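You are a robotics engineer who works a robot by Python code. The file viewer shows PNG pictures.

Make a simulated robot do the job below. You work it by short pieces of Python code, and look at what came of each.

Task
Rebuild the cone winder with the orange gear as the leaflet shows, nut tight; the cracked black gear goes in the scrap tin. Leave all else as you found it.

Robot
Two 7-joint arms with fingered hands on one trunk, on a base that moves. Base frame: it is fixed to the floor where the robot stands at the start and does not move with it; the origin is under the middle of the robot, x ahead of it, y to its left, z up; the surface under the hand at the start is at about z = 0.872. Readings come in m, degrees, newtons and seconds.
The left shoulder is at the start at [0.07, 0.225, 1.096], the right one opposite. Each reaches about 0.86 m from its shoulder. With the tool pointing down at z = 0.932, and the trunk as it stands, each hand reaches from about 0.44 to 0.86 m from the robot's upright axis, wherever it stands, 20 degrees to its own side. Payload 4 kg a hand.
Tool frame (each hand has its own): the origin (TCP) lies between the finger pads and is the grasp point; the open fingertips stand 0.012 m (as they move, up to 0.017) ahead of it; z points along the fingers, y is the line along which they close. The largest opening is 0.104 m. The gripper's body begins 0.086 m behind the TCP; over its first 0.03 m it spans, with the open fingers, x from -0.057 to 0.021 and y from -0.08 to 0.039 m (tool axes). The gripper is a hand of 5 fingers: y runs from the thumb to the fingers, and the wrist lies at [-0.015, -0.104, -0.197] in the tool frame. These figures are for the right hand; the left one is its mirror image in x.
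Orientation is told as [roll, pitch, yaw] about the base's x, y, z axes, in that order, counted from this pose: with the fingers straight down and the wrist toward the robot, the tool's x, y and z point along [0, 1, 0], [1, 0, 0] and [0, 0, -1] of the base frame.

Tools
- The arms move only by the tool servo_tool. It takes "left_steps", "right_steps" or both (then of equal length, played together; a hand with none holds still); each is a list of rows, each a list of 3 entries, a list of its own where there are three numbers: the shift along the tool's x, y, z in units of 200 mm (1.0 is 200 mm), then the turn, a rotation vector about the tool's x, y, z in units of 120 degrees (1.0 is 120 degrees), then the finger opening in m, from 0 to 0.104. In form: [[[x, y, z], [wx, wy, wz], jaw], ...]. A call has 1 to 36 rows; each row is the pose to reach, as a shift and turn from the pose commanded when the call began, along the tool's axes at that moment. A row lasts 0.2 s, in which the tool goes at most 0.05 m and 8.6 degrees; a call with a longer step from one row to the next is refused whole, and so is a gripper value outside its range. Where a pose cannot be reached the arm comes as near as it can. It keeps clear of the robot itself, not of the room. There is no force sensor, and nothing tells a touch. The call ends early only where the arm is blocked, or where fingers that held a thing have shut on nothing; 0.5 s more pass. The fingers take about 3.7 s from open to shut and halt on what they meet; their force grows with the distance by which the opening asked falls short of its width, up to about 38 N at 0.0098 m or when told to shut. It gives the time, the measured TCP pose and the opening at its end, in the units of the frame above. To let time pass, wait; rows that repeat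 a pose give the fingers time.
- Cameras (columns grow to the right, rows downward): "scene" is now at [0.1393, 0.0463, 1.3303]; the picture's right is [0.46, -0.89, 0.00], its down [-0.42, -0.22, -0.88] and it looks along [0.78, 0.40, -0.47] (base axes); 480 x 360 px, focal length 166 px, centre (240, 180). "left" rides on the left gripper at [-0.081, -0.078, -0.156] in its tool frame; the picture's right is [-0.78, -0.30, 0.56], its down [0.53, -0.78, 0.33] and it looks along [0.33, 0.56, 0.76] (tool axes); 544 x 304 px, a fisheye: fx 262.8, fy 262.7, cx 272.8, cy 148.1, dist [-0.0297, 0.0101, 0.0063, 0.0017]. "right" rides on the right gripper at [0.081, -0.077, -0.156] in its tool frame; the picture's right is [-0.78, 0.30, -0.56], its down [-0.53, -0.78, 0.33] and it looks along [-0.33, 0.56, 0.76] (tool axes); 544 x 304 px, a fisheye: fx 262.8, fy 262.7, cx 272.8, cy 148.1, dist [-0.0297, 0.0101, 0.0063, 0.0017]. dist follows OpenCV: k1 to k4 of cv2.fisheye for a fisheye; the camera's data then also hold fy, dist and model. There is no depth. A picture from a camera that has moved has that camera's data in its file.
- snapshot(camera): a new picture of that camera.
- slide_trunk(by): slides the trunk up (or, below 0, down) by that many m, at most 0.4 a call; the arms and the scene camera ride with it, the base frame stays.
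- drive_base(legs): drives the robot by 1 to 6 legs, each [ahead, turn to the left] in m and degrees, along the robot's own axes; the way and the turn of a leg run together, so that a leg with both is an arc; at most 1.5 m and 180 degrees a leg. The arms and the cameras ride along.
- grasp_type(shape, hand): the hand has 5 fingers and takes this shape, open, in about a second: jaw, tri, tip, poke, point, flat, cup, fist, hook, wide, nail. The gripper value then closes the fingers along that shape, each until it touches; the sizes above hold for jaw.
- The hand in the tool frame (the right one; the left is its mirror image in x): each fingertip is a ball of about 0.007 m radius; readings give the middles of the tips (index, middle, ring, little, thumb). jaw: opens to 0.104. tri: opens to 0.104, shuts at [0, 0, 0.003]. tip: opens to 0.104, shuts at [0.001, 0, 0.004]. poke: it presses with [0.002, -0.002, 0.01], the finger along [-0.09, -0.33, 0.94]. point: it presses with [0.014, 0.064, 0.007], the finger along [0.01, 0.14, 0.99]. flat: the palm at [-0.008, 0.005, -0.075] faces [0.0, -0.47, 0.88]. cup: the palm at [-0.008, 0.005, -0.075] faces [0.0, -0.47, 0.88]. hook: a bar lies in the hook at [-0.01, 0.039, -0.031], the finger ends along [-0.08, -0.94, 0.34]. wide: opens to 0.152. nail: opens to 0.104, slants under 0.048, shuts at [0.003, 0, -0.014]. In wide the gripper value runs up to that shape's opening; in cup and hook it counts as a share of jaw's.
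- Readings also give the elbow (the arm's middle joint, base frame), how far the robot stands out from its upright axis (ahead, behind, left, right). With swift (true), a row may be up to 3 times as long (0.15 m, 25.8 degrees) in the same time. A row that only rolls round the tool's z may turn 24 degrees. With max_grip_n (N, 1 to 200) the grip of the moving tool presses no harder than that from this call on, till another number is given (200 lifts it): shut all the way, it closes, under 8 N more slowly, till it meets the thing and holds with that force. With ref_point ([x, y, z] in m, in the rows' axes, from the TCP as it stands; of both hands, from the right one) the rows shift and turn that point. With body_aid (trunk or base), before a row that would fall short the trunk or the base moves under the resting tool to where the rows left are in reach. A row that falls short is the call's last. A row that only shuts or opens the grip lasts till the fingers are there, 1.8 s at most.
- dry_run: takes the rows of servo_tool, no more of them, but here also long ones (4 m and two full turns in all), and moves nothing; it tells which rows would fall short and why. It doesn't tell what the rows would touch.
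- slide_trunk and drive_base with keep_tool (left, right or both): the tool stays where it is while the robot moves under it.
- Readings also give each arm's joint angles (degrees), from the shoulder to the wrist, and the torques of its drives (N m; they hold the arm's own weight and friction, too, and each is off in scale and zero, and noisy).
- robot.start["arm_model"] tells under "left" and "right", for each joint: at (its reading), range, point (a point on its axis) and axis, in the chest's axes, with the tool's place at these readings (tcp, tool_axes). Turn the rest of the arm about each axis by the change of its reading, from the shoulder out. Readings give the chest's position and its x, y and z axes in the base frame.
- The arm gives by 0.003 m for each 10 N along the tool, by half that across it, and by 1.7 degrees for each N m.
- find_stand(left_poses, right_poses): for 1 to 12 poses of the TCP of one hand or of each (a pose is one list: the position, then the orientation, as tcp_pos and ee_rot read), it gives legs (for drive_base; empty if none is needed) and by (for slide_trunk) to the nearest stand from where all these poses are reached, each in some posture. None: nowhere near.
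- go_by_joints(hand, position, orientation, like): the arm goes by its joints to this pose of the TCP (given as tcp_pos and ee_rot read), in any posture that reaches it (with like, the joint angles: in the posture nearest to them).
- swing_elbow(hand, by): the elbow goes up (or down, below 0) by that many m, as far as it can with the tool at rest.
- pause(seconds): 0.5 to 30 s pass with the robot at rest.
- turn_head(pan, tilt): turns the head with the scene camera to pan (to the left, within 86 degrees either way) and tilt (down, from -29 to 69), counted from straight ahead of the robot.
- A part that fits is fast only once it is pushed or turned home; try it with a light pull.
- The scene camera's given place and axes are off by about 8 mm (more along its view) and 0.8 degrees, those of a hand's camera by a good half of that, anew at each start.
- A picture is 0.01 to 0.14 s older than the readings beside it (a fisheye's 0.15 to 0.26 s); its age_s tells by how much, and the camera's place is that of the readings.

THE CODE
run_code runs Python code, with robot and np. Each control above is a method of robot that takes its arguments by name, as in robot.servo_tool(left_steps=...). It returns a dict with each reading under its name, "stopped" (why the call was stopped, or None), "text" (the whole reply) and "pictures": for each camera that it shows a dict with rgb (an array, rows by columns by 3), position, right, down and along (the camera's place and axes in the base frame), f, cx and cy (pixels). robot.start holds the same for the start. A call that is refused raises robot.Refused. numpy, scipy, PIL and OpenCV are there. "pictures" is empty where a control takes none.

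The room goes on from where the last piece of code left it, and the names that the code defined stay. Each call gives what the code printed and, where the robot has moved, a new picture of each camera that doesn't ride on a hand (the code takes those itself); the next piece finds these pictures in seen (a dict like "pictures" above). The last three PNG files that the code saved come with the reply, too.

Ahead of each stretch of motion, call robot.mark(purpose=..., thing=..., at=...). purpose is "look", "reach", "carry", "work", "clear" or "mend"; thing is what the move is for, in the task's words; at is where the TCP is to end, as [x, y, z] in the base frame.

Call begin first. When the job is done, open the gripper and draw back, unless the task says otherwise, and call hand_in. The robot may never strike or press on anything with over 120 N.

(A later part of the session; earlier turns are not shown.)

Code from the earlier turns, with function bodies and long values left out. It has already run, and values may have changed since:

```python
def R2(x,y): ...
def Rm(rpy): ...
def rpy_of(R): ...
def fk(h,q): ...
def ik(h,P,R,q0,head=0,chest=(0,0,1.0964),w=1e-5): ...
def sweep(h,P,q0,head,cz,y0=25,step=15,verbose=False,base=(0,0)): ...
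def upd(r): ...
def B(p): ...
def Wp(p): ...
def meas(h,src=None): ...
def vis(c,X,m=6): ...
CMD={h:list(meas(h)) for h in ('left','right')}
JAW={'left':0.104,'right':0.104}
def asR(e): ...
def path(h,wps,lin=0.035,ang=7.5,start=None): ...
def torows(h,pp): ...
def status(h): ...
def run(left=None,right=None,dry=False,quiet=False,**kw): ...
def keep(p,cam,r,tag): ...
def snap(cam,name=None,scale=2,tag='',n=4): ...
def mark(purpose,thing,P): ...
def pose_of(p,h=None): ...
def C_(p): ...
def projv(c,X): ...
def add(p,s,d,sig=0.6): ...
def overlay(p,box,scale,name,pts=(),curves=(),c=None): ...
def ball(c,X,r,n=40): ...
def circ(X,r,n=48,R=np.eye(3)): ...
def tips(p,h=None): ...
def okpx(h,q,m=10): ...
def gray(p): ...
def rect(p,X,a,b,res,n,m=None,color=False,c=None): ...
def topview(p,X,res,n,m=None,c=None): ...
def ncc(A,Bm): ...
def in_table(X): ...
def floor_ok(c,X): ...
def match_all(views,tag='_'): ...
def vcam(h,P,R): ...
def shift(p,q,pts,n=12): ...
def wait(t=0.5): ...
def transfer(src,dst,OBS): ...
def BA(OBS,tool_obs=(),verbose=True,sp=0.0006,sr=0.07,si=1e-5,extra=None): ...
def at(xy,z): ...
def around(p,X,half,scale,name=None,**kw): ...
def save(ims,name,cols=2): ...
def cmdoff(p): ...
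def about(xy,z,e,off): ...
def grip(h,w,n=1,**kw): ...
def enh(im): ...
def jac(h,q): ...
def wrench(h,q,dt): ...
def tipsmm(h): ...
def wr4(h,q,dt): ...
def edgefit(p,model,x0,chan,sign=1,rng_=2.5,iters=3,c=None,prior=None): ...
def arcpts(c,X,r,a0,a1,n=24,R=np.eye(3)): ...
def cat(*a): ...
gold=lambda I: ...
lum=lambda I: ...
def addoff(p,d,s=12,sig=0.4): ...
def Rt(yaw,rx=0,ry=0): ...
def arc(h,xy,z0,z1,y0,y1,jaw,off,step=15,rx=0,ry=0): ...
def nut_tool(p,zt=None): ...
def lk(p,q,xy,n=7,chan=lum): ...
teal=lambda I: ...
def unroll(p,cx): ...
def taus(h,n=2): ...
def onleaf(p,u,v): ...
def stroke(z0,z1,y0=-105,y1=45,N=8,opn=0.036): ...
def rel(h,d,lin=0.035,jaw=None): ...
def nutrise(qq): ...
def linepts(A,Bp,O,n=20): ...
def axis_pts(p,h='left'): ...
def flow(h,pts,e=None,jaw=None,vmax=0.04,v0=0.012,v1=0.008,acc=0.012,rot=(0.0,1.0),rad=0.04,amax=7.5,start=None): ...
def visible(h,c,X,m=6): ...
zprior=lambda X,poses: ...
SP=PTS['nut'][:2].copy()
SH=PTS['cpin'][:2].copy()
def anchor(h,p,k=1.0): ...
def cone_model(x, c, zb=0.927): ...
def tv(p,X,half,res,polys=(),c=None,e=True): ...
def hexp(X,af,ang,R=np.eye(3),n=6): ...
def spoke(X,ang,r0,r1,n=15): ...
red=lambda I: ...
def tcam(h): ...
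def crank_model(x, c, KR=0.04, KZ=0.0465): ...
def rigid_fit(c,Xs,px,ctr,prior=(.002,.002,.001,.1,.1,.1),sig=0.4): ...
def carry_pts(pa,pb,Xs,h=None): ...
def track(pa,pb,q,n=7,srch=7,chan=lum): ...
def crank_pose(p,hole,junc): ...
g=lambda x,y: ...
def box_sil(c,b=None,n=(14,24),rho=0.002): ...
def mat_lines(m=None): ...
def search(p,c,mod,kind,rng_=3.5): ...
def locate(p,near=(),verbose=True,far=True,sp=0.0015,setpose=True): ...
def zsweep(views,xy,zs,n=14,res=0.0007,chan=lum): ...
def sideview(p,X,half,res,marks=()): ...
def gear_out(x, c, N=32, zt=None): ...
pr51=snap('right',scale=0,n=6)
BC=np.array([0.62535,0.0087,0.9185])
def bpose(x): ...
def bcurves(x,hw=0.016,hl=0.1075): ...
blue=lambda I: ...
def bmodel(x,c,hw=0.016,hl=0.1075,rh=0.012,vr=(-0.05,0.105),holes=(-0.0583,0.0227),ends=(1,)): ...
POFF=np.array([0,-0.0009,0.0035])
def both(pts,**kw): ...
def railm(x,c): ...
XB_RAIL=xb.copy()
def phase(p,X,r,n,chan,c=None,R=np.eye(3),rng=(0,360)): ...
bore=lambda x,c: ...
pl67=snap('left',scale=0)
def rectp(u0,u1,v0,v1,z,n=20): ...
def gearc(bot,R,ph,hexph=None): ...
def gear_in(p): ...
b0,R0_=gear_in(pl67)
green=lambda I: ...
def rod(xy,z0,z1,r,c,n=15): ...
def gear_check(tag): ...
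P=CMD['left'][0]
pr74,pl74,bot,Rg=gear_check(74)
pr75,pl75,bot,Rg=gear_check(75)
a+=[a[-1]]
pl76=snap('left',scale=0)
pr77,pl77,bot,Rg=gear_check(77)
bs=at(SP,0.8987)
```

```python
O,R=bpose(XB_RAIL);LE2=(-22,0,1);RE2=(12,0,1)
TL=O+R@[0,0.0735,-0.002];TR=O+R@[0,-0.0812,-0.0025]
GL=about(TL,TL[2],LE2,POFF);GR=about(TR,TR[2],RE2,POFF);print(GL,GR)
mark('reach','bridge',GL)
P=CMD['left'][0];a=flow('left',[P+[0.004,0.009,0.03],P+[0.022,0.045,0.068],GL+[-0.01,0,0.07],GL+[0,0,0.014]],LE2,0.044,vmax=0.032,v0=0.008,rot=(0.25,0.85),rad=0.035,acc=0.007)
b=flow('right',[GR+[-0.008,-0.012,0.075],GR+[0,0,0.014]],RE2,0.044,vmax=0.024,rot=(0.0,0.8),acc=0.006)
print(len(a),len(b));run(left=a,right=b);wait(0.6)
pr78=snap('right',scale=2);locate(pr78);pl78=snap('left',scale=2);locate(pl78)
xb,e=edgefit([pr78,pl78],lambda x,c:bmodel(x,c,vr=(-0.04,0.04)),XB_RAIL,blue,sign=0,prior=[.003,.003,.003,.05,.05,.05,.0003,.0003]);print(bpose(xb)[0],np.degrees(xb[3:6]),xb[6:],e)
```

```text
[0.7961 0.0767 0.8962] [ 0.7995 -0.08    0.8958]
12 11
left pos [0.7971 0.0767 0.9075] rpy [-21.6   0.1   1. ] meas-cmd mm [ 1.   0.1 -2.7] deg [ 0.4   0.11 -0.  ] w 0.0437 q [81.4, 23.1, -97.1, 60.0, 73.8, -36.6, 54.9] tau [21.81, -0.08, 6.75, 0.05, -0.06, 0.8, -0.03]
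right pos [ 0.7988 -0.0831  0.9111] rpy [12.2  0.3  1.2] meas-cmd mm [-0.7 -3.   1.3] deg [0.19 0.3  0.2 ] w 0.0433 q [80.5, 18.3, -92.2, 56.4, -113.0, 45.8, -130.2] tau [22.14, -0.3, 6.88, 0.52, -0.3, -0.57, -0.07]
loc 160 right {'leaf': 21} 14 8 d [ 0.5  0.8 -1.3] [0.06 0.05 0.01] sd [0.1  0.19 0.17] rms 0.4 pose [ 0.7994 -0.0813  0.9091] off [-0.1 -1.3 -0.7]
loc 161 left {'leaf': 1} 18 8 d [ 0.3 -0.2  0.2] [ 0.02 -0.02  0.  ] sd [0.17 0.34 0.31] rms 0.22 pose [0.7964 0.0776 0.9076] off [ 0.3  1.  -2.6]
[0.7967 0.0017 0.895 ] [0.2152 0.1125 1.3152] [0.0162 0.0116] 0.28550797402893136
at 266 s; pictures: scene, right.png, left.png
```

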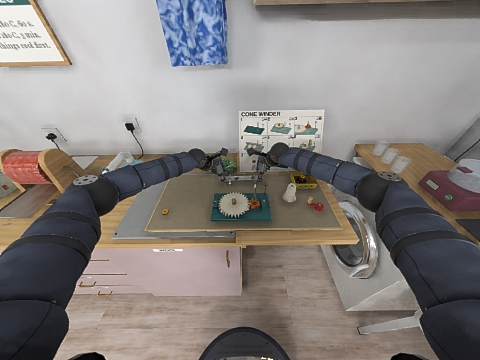

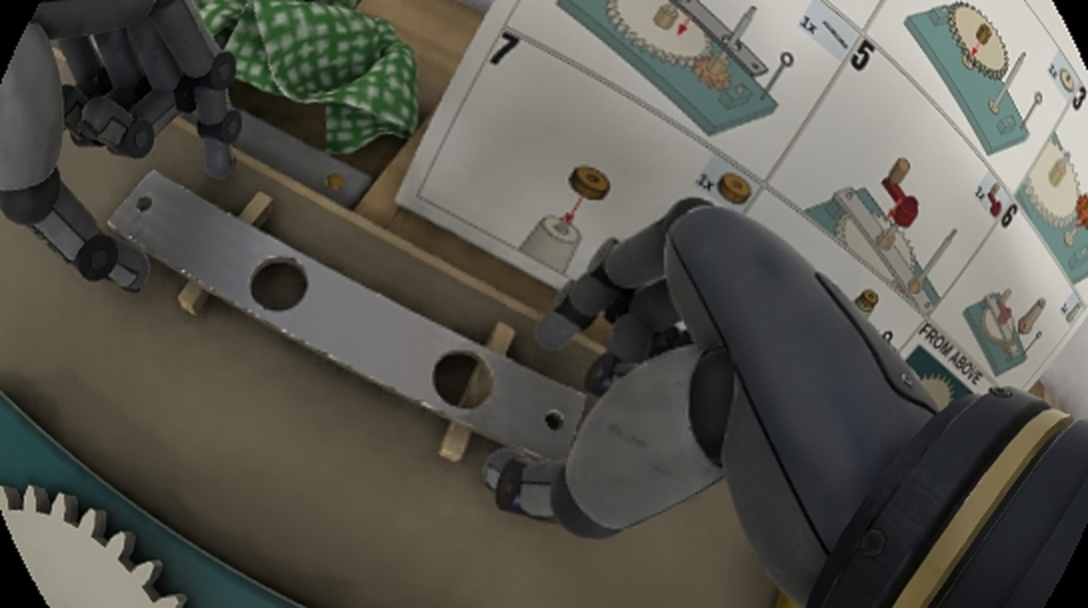

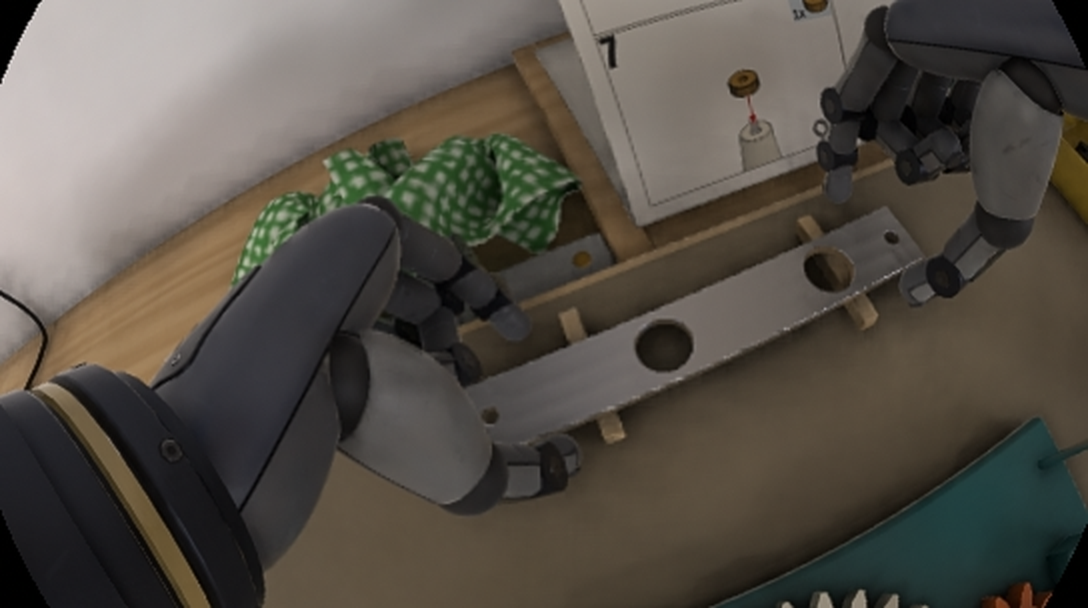

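```python
anchor('left',pl78);anchor('right',pr78)
run(left=path('left',[(GL,None,None)],lin=0.0045),right=path('right',[(GR,None,None)],lin=0.0045));wait(0.5)
pr79=snap('right',scale=0);locate(pr79);pl79=snap('left',scale=0);locate(pl79)
xb,e=edgefit([pr79,pl79],lambda x,c:bmodel(x,c,vr=(-0.04,0.04)),XB_RAIL,blue,sign=0,prior=[.003,.003,.003,.05,.05,.05,.0003,.0003]);print(bpose(xb)[0],np.degrees(xb[3:6]),xb[6:],e)
eL=pl79['pose'][0]-GL;eR=pr79['pose'][0]-GR;print(eL*1000,eR*1000)
if -0.0022<eL[2]<0.0008 and -0.0018<eR[2]<0.0012 and abs(eL[0])<0.002 and abs(eR[0])<0.002:
    run(left=[(*CMD['left'],0.0)]*2,right=[(*CMD['right'],0.0)]*2,max_grip_n=10);print(tipsmm('left'),tipsmm('right'))
```

```text
left pos [0.7955 0.0759 0.8963] rpy [-21.6   0.1   1. ] meas-cmd mm [-0.6 -0.7  0.1] deg [ 0.4   0.11 -0.  ] w 0.0437 q [80.3, 22.7, -97.2, 59.5, 72.9, -35.8, 55.3] tau [22.06, 0.13, 6.38, 0.2, -0.2, 0.91, 0.03]
right pos [ 0.7986 -0.082   0.8975] rpy [12.2  0.3  1.2] meas-cmd mm [-1.  -1.9  1.7] deg [0.19 0.3  0.2 ] w 0.0433 q [79.4, 17.7, -92.5, 55.3, -113.5, 44.5, -130.2] tau [20.8, -0.69, 7.4, 0.47, -0.39, -0.64, -0.01]
loc 162 right {'leaf': 17} 12 7 d [ 0.3  1.2 -1. ] [0.05 0.02 0.01] sd [0.1  0.23 0.17] rms 0.37 pose [ 0.7991 -0.0796  0.8959] off [-0.4  0.4  0.1]
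loc 163 left {'leaf': 1} 16 5 d [-0.1 -0.6  0.1] [ 0.01 -0.02  0.01] sd [0.17 0.36 0.32] rms 0.3 pose [0.7957 0.0758 0.8966] off [-0.4 -0.8  0.4]
[0.7967 0.0019 0.8952] [0.2635 0.3687 1.2527] [0.0162 0.0116] 0.28209689050403314
[-0.3861 -0.8445  0.3848] [-0.4379  0.4044  0.1326]
left pos [0.7957 0.0761 0.8962] rpy [-21.6   0.1   1. ] meas-cmd mm [-0.4 -0.5  0. ] deg [ 0.4   0.11 -0.  ] w 0.028 q [80.3, 22.6, -97.2, 59.4, 72.9, -35.7, 55.2] tau [21.89, 0.41, 6.39, 0.2, -0.1, 0.81, -0.05]
right pos [ 0.7987 -0.0822  0.8975] rpy [12.2  0.3  1.2] meas-cmd mm [-0.9 -2.2  1.7] deg [0.19 0.3  0.2 ] w 0.0275 q [79.4, 17.7, -92.5, 55.3, -113.6, 44.5, -130.1] tau [21.15, -0.95, 7.06, 0.98, -0.34, -0.54, -0.02]
[[-0.1, 19.5, 4.2], [9.6, -3.7, -53.9], [-0.7, -22.1, 3.5]] [[0.1, 20.5, 4.2], [-9.1, -3.4, -53.8], [0.2, -21.4, 3.0]]
at 269 s; pictures: scene
```

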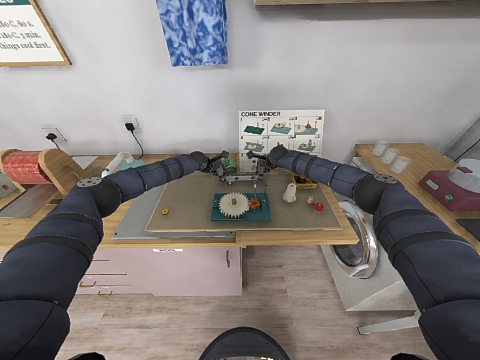

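```python
def bridge_shift(xb,dz):
    """shift of each pinch that brings the bridge over its seat, dz above it"""
    O,R=bpose(xb);return {h:(BC+[0,v,dz])-(O+R@[0,v,0]) for h,v in (('left',0.073),('right',-0.081))}
def both2(pts,d,**kw):
    a=flow('left',[CMD['left'][0]+np.array(x) for x in pts]+[CMD['left'][0]+d['left']],**kw)
    S=np.cumsum(np.linalg.norm(np.diff([CMD['left'][0]]+[p[0] for p in a],axis=0),axis=1));S/=S[-1]
    dR=a[-1][1]@CMD['left'][1].T
    return a,[(CMD['right'][0]+p[0]-CMD['left'][0]+s*(d['right']-d['left']),p[1]@CMD['left'][1].T@CMD['right'][1],JAW['right']) for p,s in zip(a,S)]
d=bridge_shift(xb,0.106);print(d)
mark('carry','bridge',CMD['left'][0]+d['left']-[0,0,0.106])
a,b=both2([[0,0,0.06],[-0.07,0.003,0.142],d['left']+[0.012,0,0.012]],d,e=(-22,0,-0.25),vmax=0.028,acc=0.007,v0=0.005,v1=0.005,rad=0.04)
print(len(a));run(left=a,right=b,max_grip_n=10);wait(0.6)
def bridge_check(dz,vr=(-0.04,0.05),name='a.png'):
    a=snap('right',scale=0);locate(a);b=snap('left',scale=0);locate(b)
    x,e=edgefit([a,b],lambda x,c:bmodel(x,c,vr=vr),[0,0,dz,0,0,0,.0162,.0116],blue,sign=0,rng_=3.5,iters=2,prior=[.003,.003,.003,.05,.05,.05,.0002,.0002])
    x,e=edgefit([a,b],lambda x,c:bmodel(x,c,vr=vr),np.r_[x[:6],.0162,.0116],blue,sign=0,rng_=2,iters=3,prior=[.003,.003,.003,.05,.05,.05,.0002,.0002])
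    O,R=bpose(x);print('bridge off mm',np.round(x[:3]*1000,1),np.round(np.degrees(x[3:6]),2),x[6:],round(e,2),'pins',np.round((O+R@[0,.0975,0]-BC-[0,.0975,0])*1000,1),np.round((O+R@[0,-.0975,0]-BC+[0,.0975,0])*1000,1))
    print(tipsmm('left'),tipsmm('right'))
    save([around(a,O,(140,90),4,curves=bcurves(x)),around(b,O,(140,90),4,curves=bcurves(x))],name,1);return a,b,x
pr80,pl80,xb=bridge_check(0.106)
```

```text
{'left': array([-0.1698,  0.0069,  0.129 ]), 'right': array([-0.1732,  0.0068,  0.1297])}
13
left pos [0.6282 0.0815 1.0263] rpy [-21.5   0.2  -0.3] meas-cmd mm [ 1.9 -2.1  1.1] deg [ 0.5   0.2  -0.05] w 0.0275 q [96.5, 45.2, -98.1, 111.2, 61.5, -54.9, 84.6] tau [17.3, -1.06, 8.54, -0.96, -0.44, 0.91, 0.0]
right pos [ 0.624  -0.0735  1.0279] rpy [12.   0.1 -0.5] meas-cmd mm [-2.4 -0.3  2.4] deg [ 0.    0.1  -0.25] w 0.0275 q [93.0, 38.0, -91.3, 109.4, -121.0, 69.3, -98.3] tau [17.38, -2.21, 9.57, -0.13, -0.5, -0.59, 0.0]
loc 164 right {'leaf': 34} 29 26 d [-0.1  0.6 -0.1] [ 0.13  0.04 -0.02] sd [0.19 0.27 0.31] rms 0.39 pose [ 0.6259 -0.074   1.0266] off [-0.5 -0.8  1.1]
loc 165 left {'leaf': 12} 36 31 d [ 0.  -0.5  0.2] [0.   0.   0.01] sd [0.22 0.26 0.38] rms 0.44 pose [0.6282 0.0809 1.026 ] off [ 1.9 -2.6  0.8]
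bridge off mm [  0.1  -1.3 106.3] [-0.26  1.13 -0.69] [0.0168 0.0114] 0.55 pins [  1.3  -1.3 105.8] [ -1.1  -1.3 106.8]
[[-0.1, 19.5, 4.2], [8.8, -2.0, -58.6], [-0.7, -22.1, 3.5]] [[0.1, 20.5, 4.2], [-9.1, -3.4, -59.3], [0.2, -21.4, 3.0]]
at 272 s; pictures: scene, a.png
```

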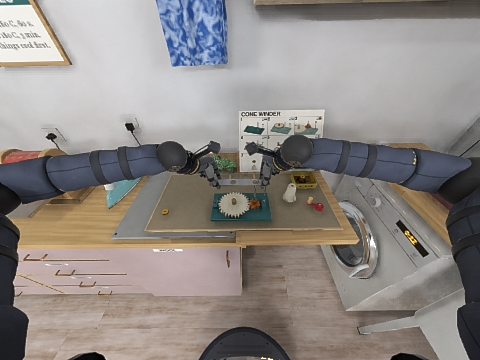

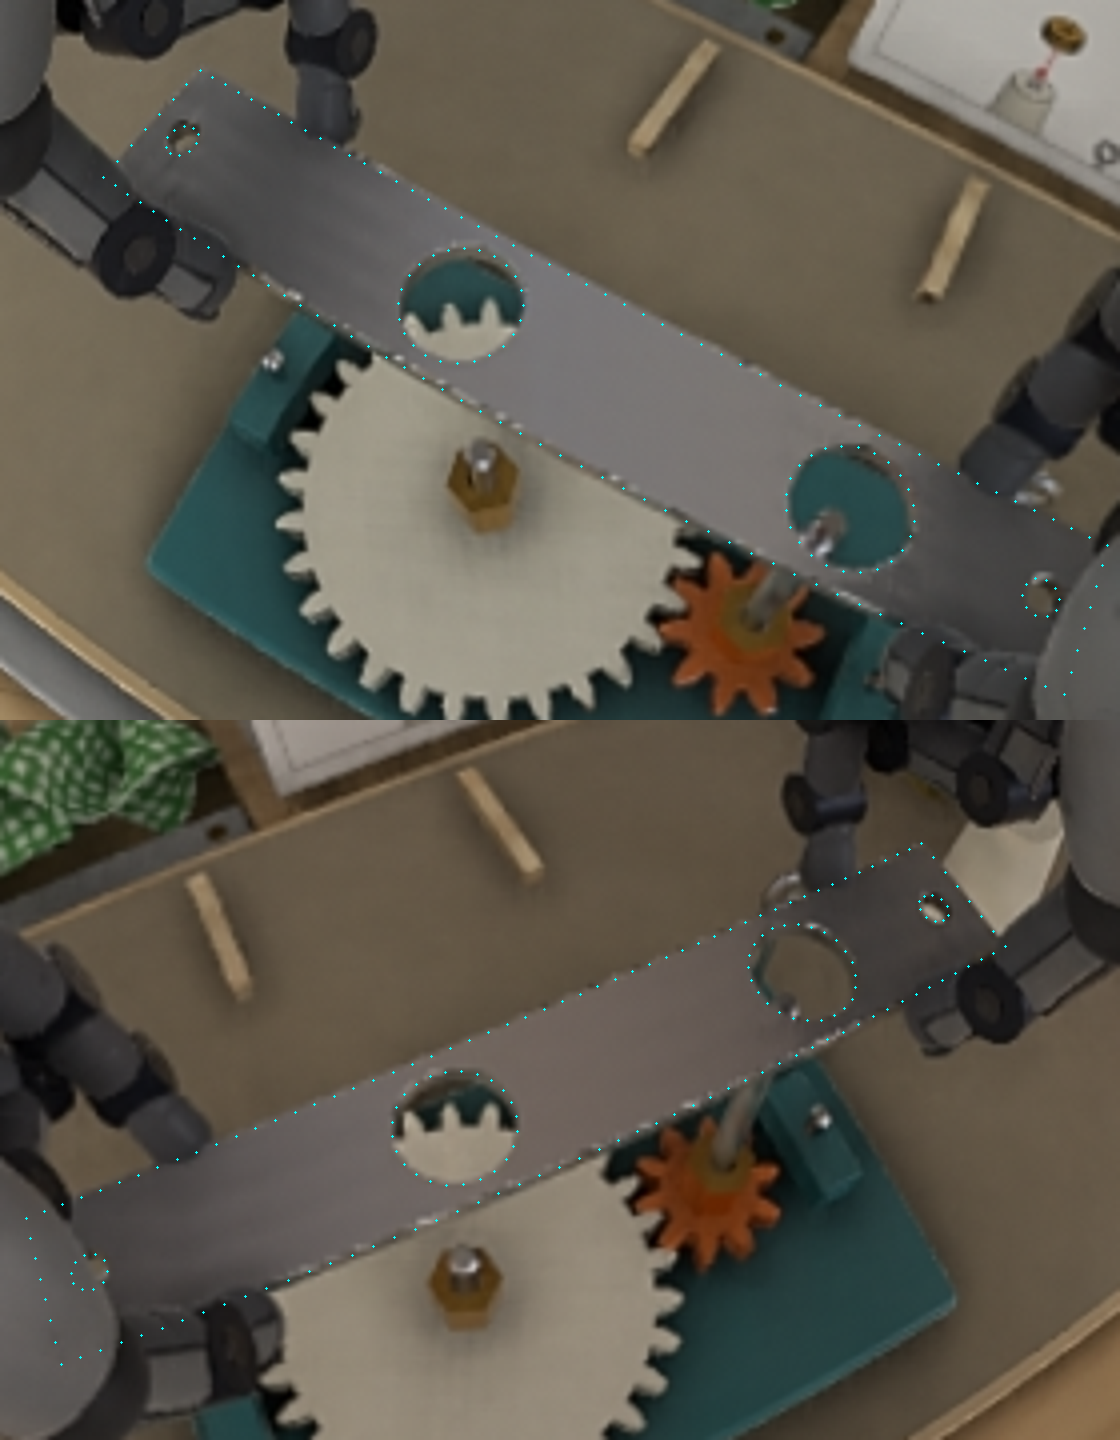

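```python
XB79=np.array([0.7967,0.0019,0.8951])-BC;XB79=np.r_[XB79,0,0,np.radians(1.27)]
def bridge_pred(a,b):
    O,R=bpose(XB79);L=carry_pts(pl79,b,O+R@[0,.073,0])[0];Rr=carry_pts(pr79,a,O+R@[0,-.081,0])[0]
    y=(L-Rr)/np.linalg.norm(L-Rr);O=(L*.081+Rr*.073)/.154
    return np.r_[O-BC,y[2],0,-y[0]]
def bmodel2(x,c):
    O,R=bpose(x);T=lambda p:O+R@np.array(p)
    return cat(linepts(T([.0161,-.035,0]),T([.0161,.05,0]),R[:,0],30),*[arcpts(c,T([0,v,0]),.0116,-85,85,30,R) for v in (-.0583,.0227)])
def bshow(t,x):
    O,R=bpose(x);print(t,np.round(x[:3]*1000,1),np.round(np.degrees(x[3:6]),2),'pins L',np.round((O+R@[0,.0975,0]-BC-[0,.0975,0])*1000,1),'R',np.round((O+R@[0,-.0975,0]-BC+[0,.0975,0])*1000,1))
def bridge_check(name='a.png',x0=None):
    a=snap('right',scale=0);locate(a);b=snap('left',scale=0);locate(b);xp=bridge_pred(a,b) if x0 is None else np.array(x0,float)
    x,e=edgefit([a,b],bmodel2,xp,blue,sign=0,rng_=2,prior=[.002,.002,.002,.03,.03,.03]);bshow('pred',xp);bshow('fit %.2f'%e,x)
    print(tipsmm('left'),tipsmm('right'));O=bpose(x)[0]
    save([around(a,O,(140,90),4,curves=bcurves(x)),around(b,O,(140,90),4,curves=bcurves(x))],name,1);return a,b,(x+xp)/2 if x0 is None else x
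xp=bridge_pred(pr80,pl80);bshow('pred',xp)
x,e=edgefit([pr80,pl80],bmodel2,xp,blue,sign=0,rng_=2,prior=[.002,.002,.002,.03,.03,.03]);bshow('fit',x)
d=bridge_shift((x+xp)/2,0.0205);print(d)
a,b=both2([],d,vmax=0.016,acc=0.004,v0=0.006,v1=0.004)
run(left=a,right=b,max_grip_n=10);wait(0.6)
pr81,pl81,xb=bridge_check()
```

```text
pred [  1.1  -1.4 106.6] [-0.46  0.   -0.84] pins L [  2.6  -1.4 105.8] R [ -0.3  -1.4 107.4]
fit [  0.5  -1.4 106.3] [-0.43 -1.03 -0.78] pins L [  1.8  -1.4 105.6] R [ -0.9  -1.4 107.1]
{'left': array([-0.0018,  0.0014, -0.0854]), 'right': array([ 0.0003,  0.0014, -0.0866])}
left pos [0.6247 0.0842 0.9393] rpy [-21.5   0.2  -0.3] meas-cmd mm [ 0.2 -0.8 -0.5] deg [ 0.5   0.2  -0.05] w 0.0274 q [86.4, 45.0, -101.4, 109.9, 48.0, -49.0, 89.9] tau [17.17, -0.07, 8.13, 0.26, -0.61, 0.61, -0.06]
right pos [ 0.6266 -0.0708  0.9408] rpy [12.   0.1 -0.4] meas-cmd mm [-0.2  1.   1.9] deg [ 0.    0.1  -0.15] w 0.0275 q [83.8, 36.8, -95.7, 107.4, -132.8, 63.2, -93.9] tau [16.82, -1.08, 8.93, 0.99, -0.74, -0.15, -0.03]
loc 166 right {'leaf': 33} 41 19 d [ 0.4  0.5 -0.7] [0.08 0.06 0.  ] sd [0.1  0.21 0.22] rms 0.48 pose [ 0.6271 -0.0706  0.9394] off [0.4 1.2 0.5]
loc 167 left {'leaf': 1} 33 27 d [ 0.5  0.1 -0.2] [-0.01  0.02  0.01] sd [0.14 0.29 0.3 ] rms 0.43 pose [0.6254 0.085  0.9395] off [ 0.9  0.1 -0.3]
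pred [ 0.2  2.4 19.8] [-0.2   0.    0.66] pins L [-0.9  2.4 19.4] R [ 1.3  2.4 20.1]
fit 0.25 [-0.7  2.1 20.2] [0.19 0.3  0.71] pins L [-1.9  2.1 20.5] R [ 0.5  2.1 19.9]
[[-0.3, 20.6, 4.0], [8.8, -2.0, -58.6], [-1.0, -22.5, 2.7]] [[0.1, 20.5, 4.2], [-9.1, -3.4, -59.3], [0.2, -21.4, 3.0]]
at 275 s; pictures: scene, a.png
```

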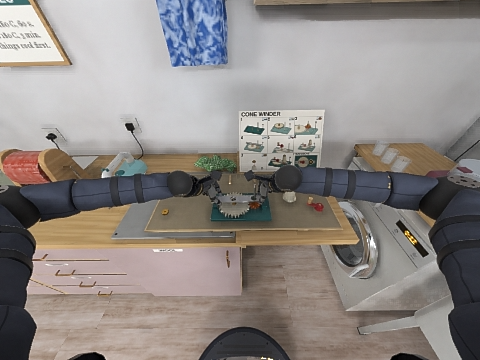

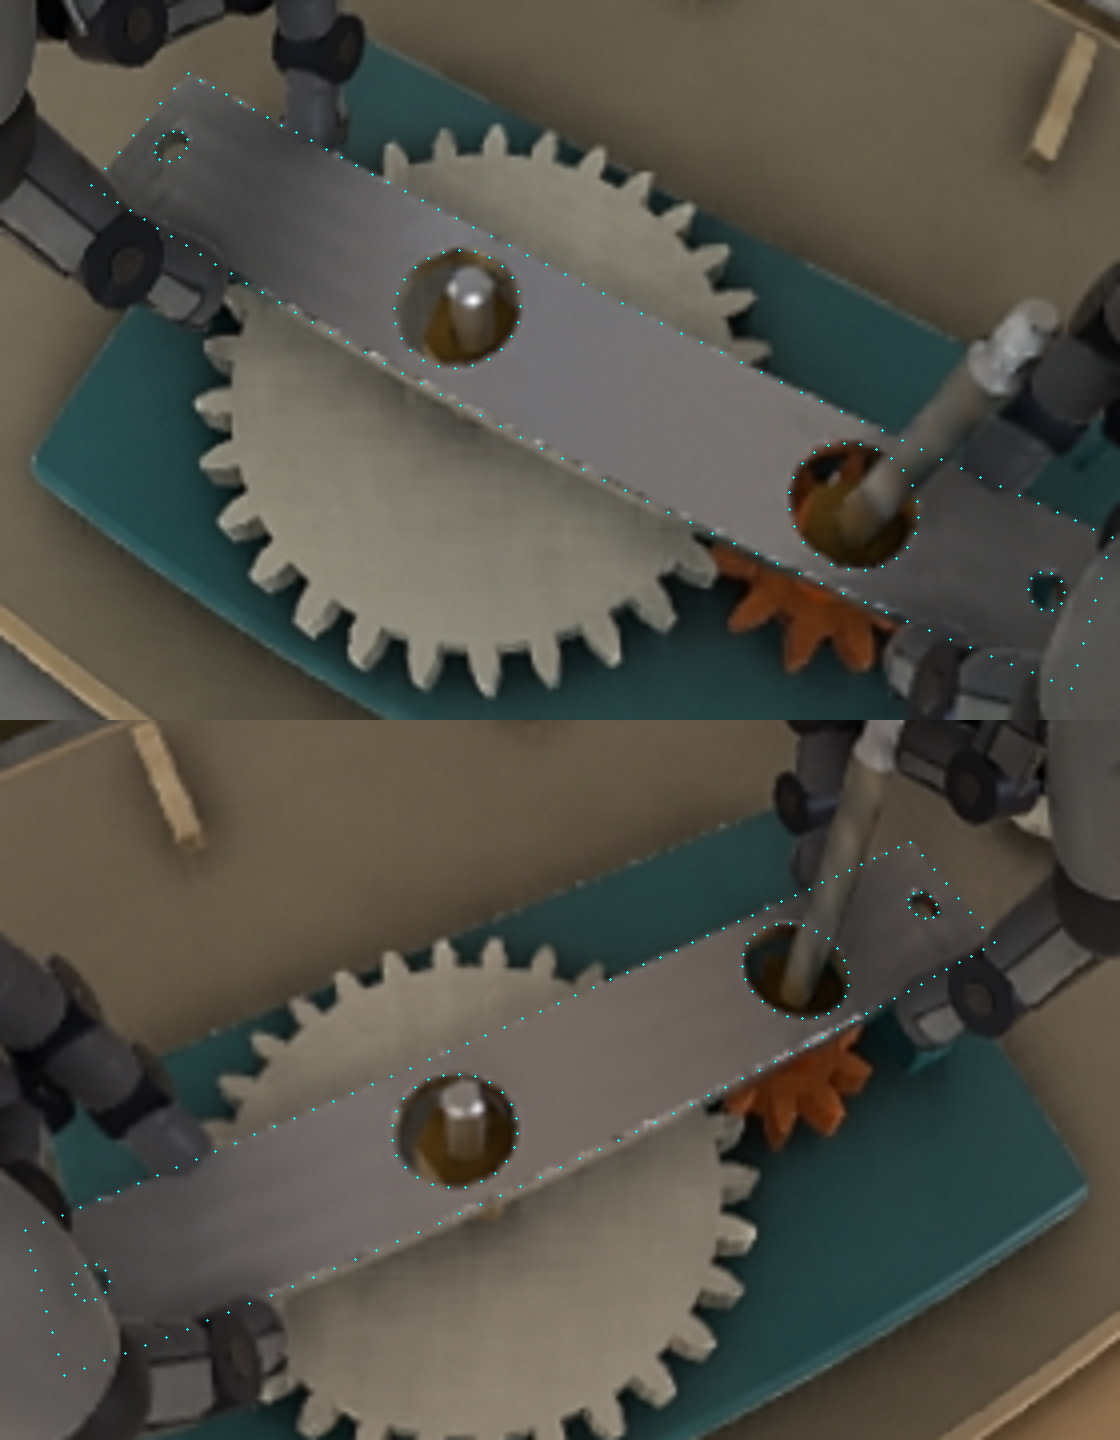

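```python
def bmove(d,n):
    return run(**{h:[(CMD[h][0]+d[h]*(i+1)/n,CMD[h][1],0.0) for i in range(n)] for h in d},max_grip_n=10)
d=bridge_shift(xb,0.017);print(d);bmove(d,2);wait(0.5)
pr82,pl82,xb=bridge_check()
```

```text
{'left': array([ 0.0011, -0.0022, -0.003 ]), 'right': array([-0.0007, -0.0022, -0.003 ])}
left pos [0.6255 0.082  0.937 ] rpy [-21.5   0.2  -0.3] meas-cmd mm [-0.1 -0.7  0.2] deg [ 0.5   0.2  -0.05] w 0.0274 q [85.9, 44.3, -101.3, 109.4, 47.5, -49.1, 90.3] tau [17.33, 0.45, 8.19, 0.22, -0.56, 0.57, 0.01]
right pos [ 0.6271 -0.0736  0.9376] rpy [12.   0.1 -0.5] meas-cmd mm [1.2 0.4 1.7] deg [ 0.    0.1  -0.25] w 0.0275 q [83.4, 37.4, -95.9, 107.6, -133.2, 62.9, -93.9] tau [16.78, -0.86, 8.87, 1.06, -0.73, -0.32, -0.06]
loc 168 right {'leaf': 32} 37 19 d [-0.6  0.3 -0.3] [ 0.05  0.06 -0.01] sd [0.1  0.21 0.22] rms 0.45 pose [ 0.6262 -0.0739  0.9363] off [0.3 0.2 0.4]
loc 169 left {'leaf': 1} 31 28 d [ 1.   0.  -0.2] [-0.02  0.    0.01] sd [0.14 0.28 0.29] rms 0.42 pose [0.6261 0.0819 0.937 ] off [ 0.5 -0.8  0.2]
pred [ 0.2 -0.8 17. ] [0.01 0.   0.07] pins L [ 0.1 -0.8 17. ] R [ 0.3 -0.8 17. ]
fit 0.28 [-0.5 -1.1 17.2] [0.39 0.41 0.08] pins L [-0.6 -1.1 17.9] R [-0.4 -1.1 16.6]
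[[-0.3, 20.6, 4.0], [8.8, -2.0, -58.6], [-1.0, -22.5, 2.7]] [[0.1, 20.5, 4.2], [-9.1, -3.4, -59.3], [0.2, -21.4, 3.0]]
at 276 s; pictures: scene, a.png
```

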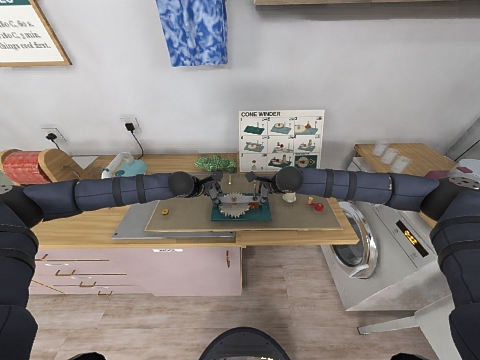

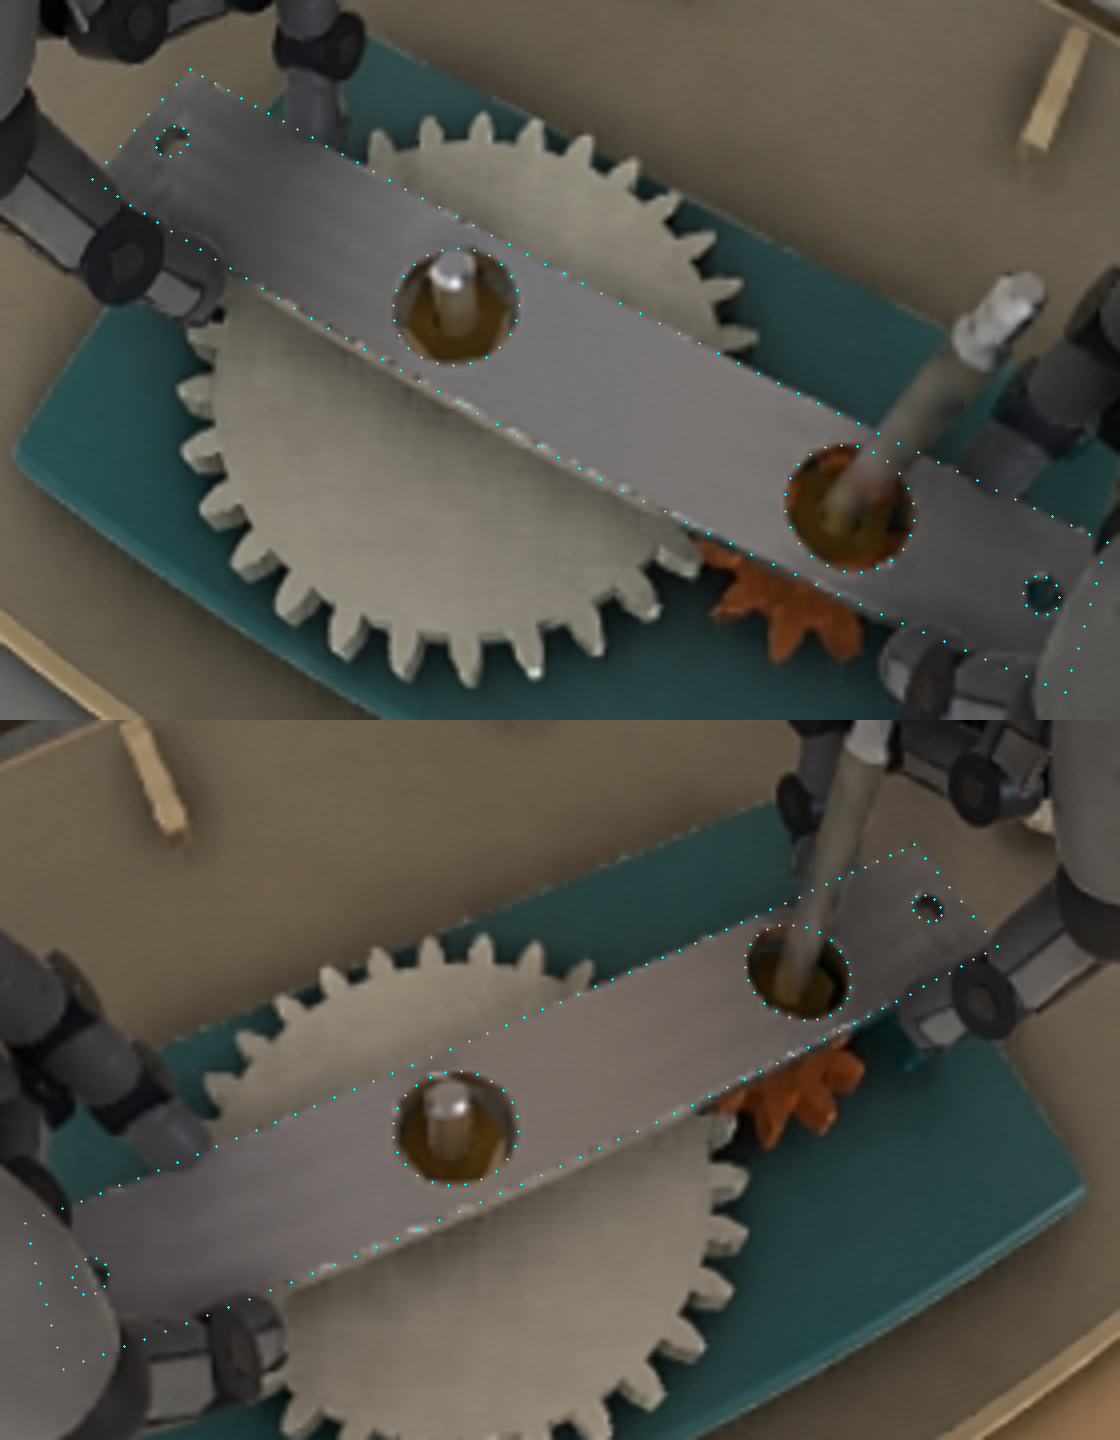

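```python
run(**{h:[(CMD[h][0]+np.array(x),CMD[h][1],0.0) for x in ([0.0002,0.0007,-0.0012],[0.0002,0.0007,-0.0035],[0.0002,0.0007,-0.006])] for h in CMD},max_grip_n=10);wait(0.5)
pr83,pl83,xb=bridge_check()
```

```text
left pos [0.6253 0.0836 0.9311] rpy [-21.5   0.2  -0.3] meas-cmd mm [-0.5  0.1  0.3] deg [ 0.5   0.2  -0.05] w 0.0267 q [85.2, 44.3, -101.3, 109.2, 46.7, -48.8, 90.5] tau [18.14, 0.49, 8.72, 1.3, -0.59, 0.66, 0.05]
right pos [ 0.6262 -0.0736  0.9333] rpy [12.   0.1 -0.5] meas-cmd mm [-0.  -0.3  3.4] deg [ 0.    0.1  -0.25] w 0.0275 q [82.9, 37.0, -96.1, 107.3, -133.9, 62.6, -93.6] tau [17.51, -0.37, 8.79, 1.54, -0.67, -0.49, -0.08]
loc 170 right {'leaf': 33} 37 19 d [-0.2  0.9 -1.4] [0.07 0.08 0.02] sd [0.1  0.2  0.22] rms 0.51 pose [ 0.6261 -0.0723  0.931 ] off [-0.1  1.1  1.1]
loc 171 left {'leaf': 1} 31 28 d [ 1.2 -0.6  0.3] [-0.02  0.03 -0.  ] sd [0.14 0.3  0.29] rms 0.52 pose [0.6265 0.0828 0.9319] off [ 0.8 -0.6  1.1]
pred [ 0.3  0.4 11.8] [ 0.1   0.   -0.14] pins L [ 0.6  0.4 12. ] R [ 0.1  0.4 11.6]
fit 0.27 [-0.   0.2 12.1] [ 0.23  0.49 -0.51] pins L [ 0.8  0.2 12.5] R [-0.9  0.3 11.8]
[[-0.3, 20.6, 4.0], [8.8, -2.0, -58.6], [-0.5, -20.6, 2.4]] [[0.1, 20.5, 4.2], [-9.1, -3.4, -59.3], [0.2, -21.4, 3.0]]
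at 279 s; pictures: scene, a.png
```

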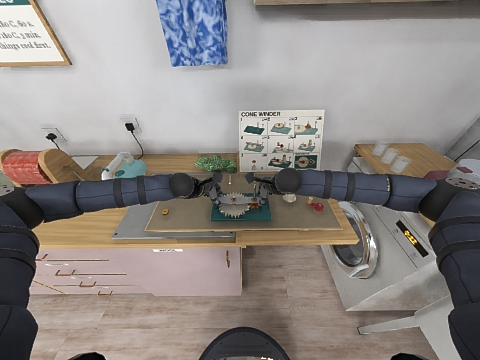

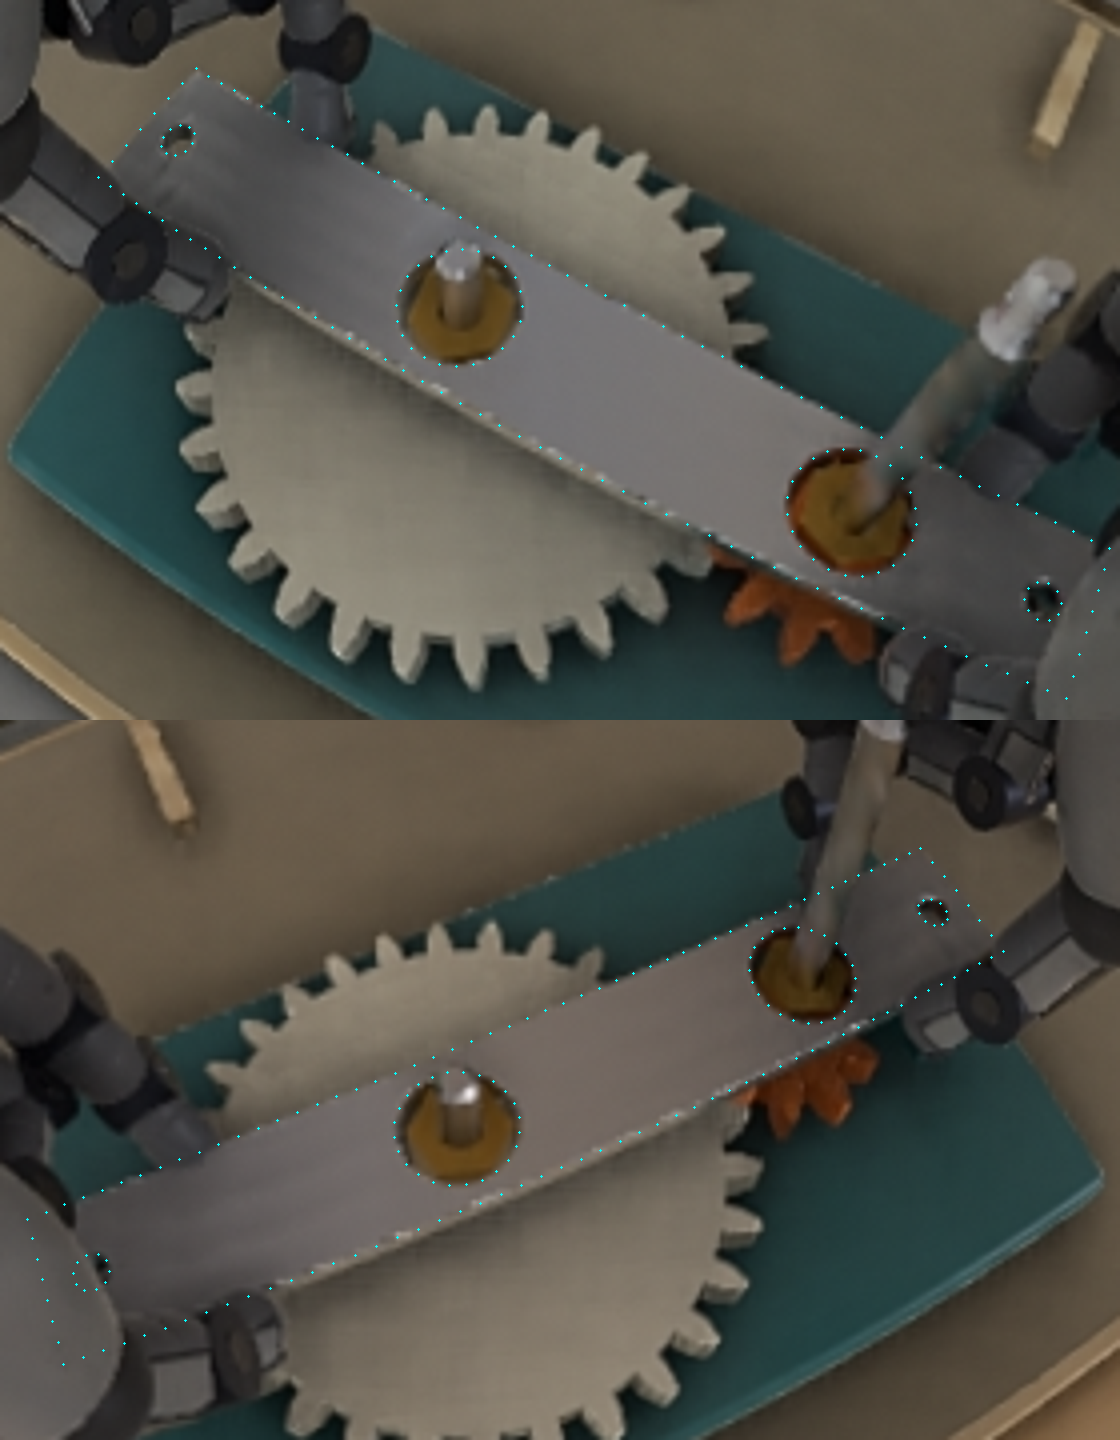

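```python
bmove({'left':np.array([-0.0006,-0.0003,-0.0092]),'right':np.array([0.0004,-0.0003,-0.0108])},4);wait(0.5)
pr84,pl84,xb=bridge_check()
```

```text
left pos [0.6256 0.0831 0.9233] rpy [-21.5   0.2  -0.3] meas-cmd mm [ 0.5 -0.   1.7] deg [ 0.5   0.2  -0.05] w 0.0275 q [84.1, 44.2, -101.4, 108.7, 45.4, -48.3, 90.9] tau [17.84, 0.85, 8.25, 1.28, -0.49, 0.7, -0.04]
right pos [ 0.6237 -0.074   0.92  ] rpy [12.   0.1 -0.5] meas-cmd mm [-2.9 -0.4  0.9] deg [ 0.    0.1  -0.25] w 0.0276 q [81.7, 36.9, -96.6, 106.8, -135.4, 61.9, -93.0] tau [16.27, -0.94, 8.14, 1.89, -0.4, -0.41, -0.04]
loc 172 right {'leaf': 30} 38 19 d [ 1.4  1.1 -0.8] [ 0.05  0.07 -0.04] sd [0.1  0.21 0.22] rms 0.52 pose [ 0.6259 -0.0726  0.9194] off [-0.7  1.   0.3]
loc 173 left {} 33 30 d [ 0.2 -0.7 -0.1] [-0.01  0.03 -0.03] sd [0.14 0.28 0.26] rms 0.45 pose [0.6262 0.0828 0.9232] off [ 1.1 -0.3  1.6]
pred [0.1 0.2 1.7] [ 1.15  0.   -0.11] pins L [0.3 0.2 3.7] R [-0.1  0.2 -0.2]
fit 0.25 [-0.3 -0.1  2. ] [ 1.22  0.66 -0.24] pins L [ 0.1 -0.1  4.1] R [-0.7 -0.1 -0.1]
[[-0.3, 20.6, 4.0], [8.8, -2.0, -58.6], [-0.2, -21.4, 1.7]] [[0.1, 20.5, 4.2], [-9.1, -3.4, -59.3], [-0.5, -22.1, 1.8]]
at 280 s; pictures: scene, a.png
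```

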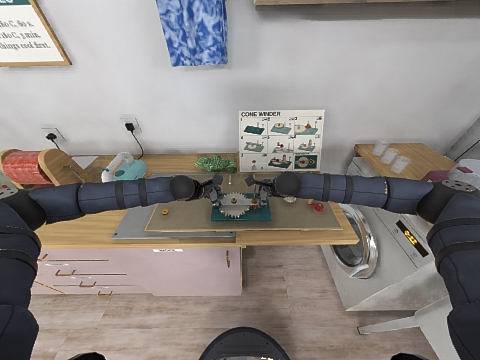

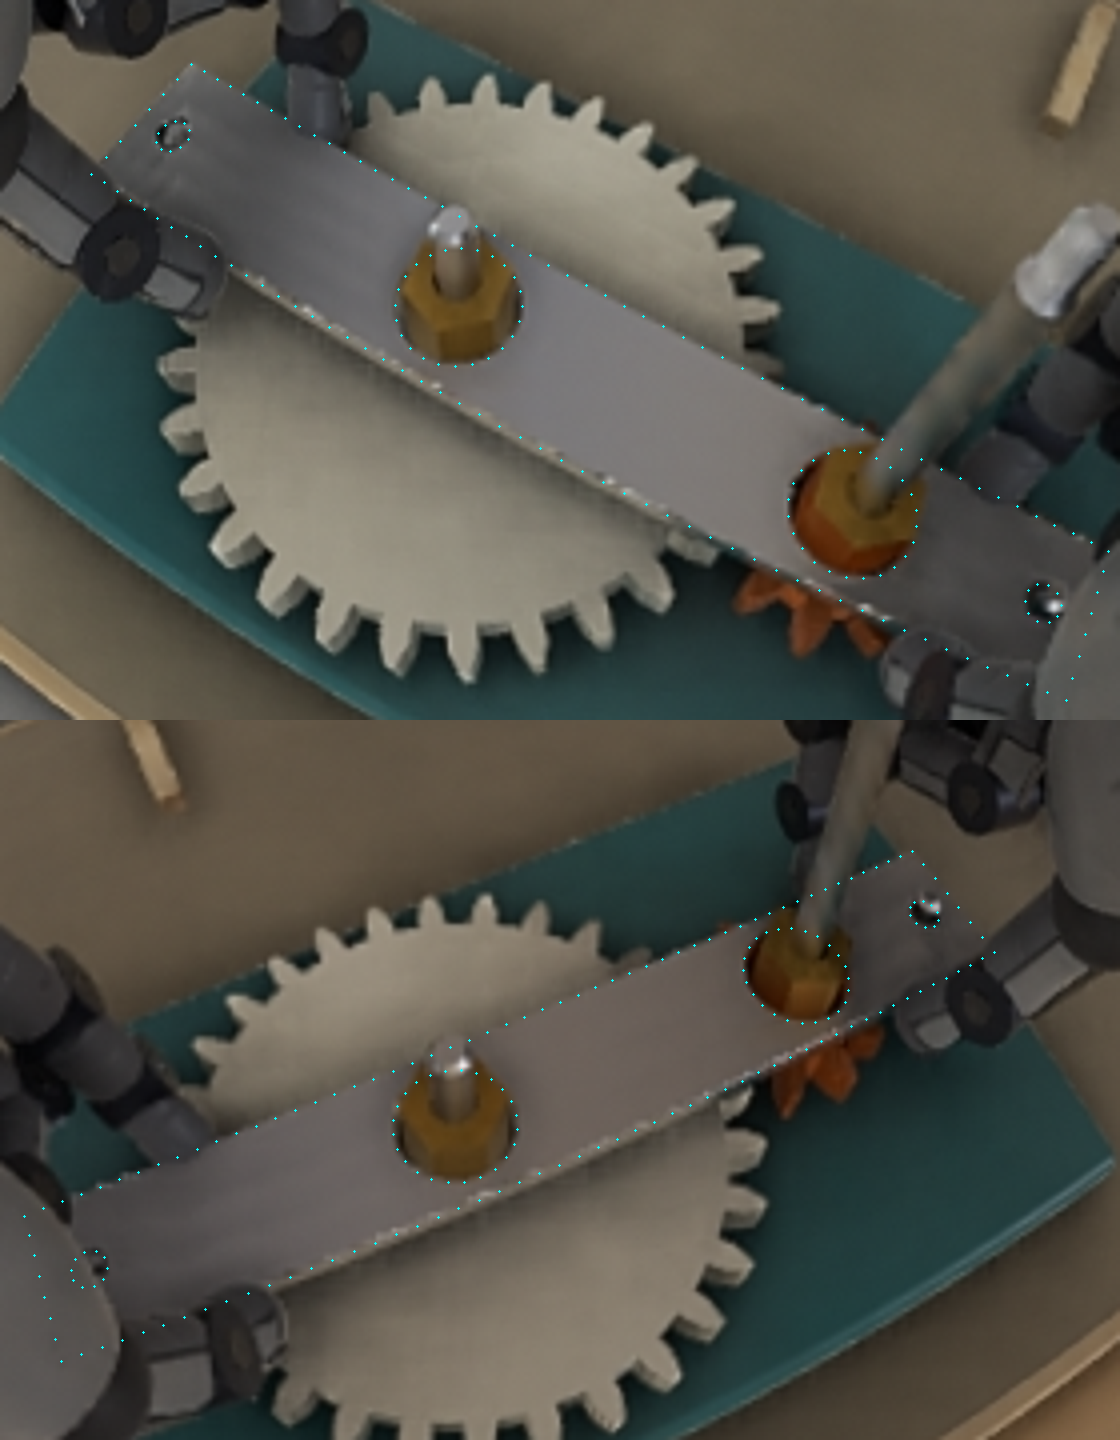

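```python
mark('clear','bridge',[0.63,0.15,1.0])
Pl=CMD['left'][0]+[0,0,-0.001];Rl=CMD['left'][1]
run(left=[(Pl,Rl,0.0),(Pl,Rl,0.042),(Pl,Rl,0.042)],right=[(*CMD['right'],0.0)]*2+[(*CMD['right'],0.042)])
pr85,pl85,xb=bridge_check(x0=np.zeros(6))
for p in (pr51,):
    x,e=edgefit(p,bmodel2,np.zeros(6),blue,sign=0,rng_=2,prior=[.001,.001,.001,.01,.01,.01]);bshow('before removal',x)
```

```text
left pos [0.6246 0.0816 0.9215] rpy [-21.5   0.2  -0.3] meas-cmd mm [-0.6 -1.5  0.9] deg [ 0.5   0.2  -0.05] w 0.0407 q [83.8, 43.9, -101.3, 108.6, 45.1, -48.3, 91.1] tau [17.14, 0.66, 7.56, 0.83, -0.48, 0.5, -0.05]
right pos [ 0.6246 -0.0726  0.9224] rpy [12.   0.1 -0.5] meas-cmd mm [-1.9  1.1  3.3] deg [ 0.    0.1  -0.25] w 0.0423 q [81.7, 36.9, -96.6, 106.8, -135.3, 61.8, -93.1] tau [16.7, -0.28, 9.02, 1.37, -0.61, -0.17, -0.08]
loc 174 right {'leaf': 30} 37 19 d [ 0.6  0.5 -0.5] [ 0.08  0.05 -0.01] sd [0.1  0.21 0.22] rms 0.51 pose [ 0.6259 -0.0726  0.9203] off [-0.6  1.   1.2]
loc 175 left {} 31 31 d [ 1.1  0.2 -0.4] [-0.02 -0.01  0.01] sd [0.13 0.33 0.27] rms 0.45 pose [0.6259 0.0816 0.9219] off [ 0.7 -1.5  1.3]
pred [0. 0. 0.] [0. 0. 0.] pins L [0. 0. 0.] R [0. 0. 0.]
fit 0.28 [-0.4  0.1 -1. ] [-0.03 -0.09 -0.32] pins L [ 0.2  0.1 -1.1] R [-0.9  0.1 -1. ]
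[[0.4, 27.9, 5.0], [8.8, -3.9, -47.3], [-1.9, -28.7, 2.2]] [[0.0, 27.6, 3.9], [-8.4, -3.7, -47.7], [0.0, -29.0, 2.7]]
before removal [-0.2 -0.2 -1.6] [-0.13 -0.28 -0.34] pins L [ 0.4 -0.2 -1.8] R [-0.8 -0.2 -1.3]
at 283 s; pictures: scene, a.png
```

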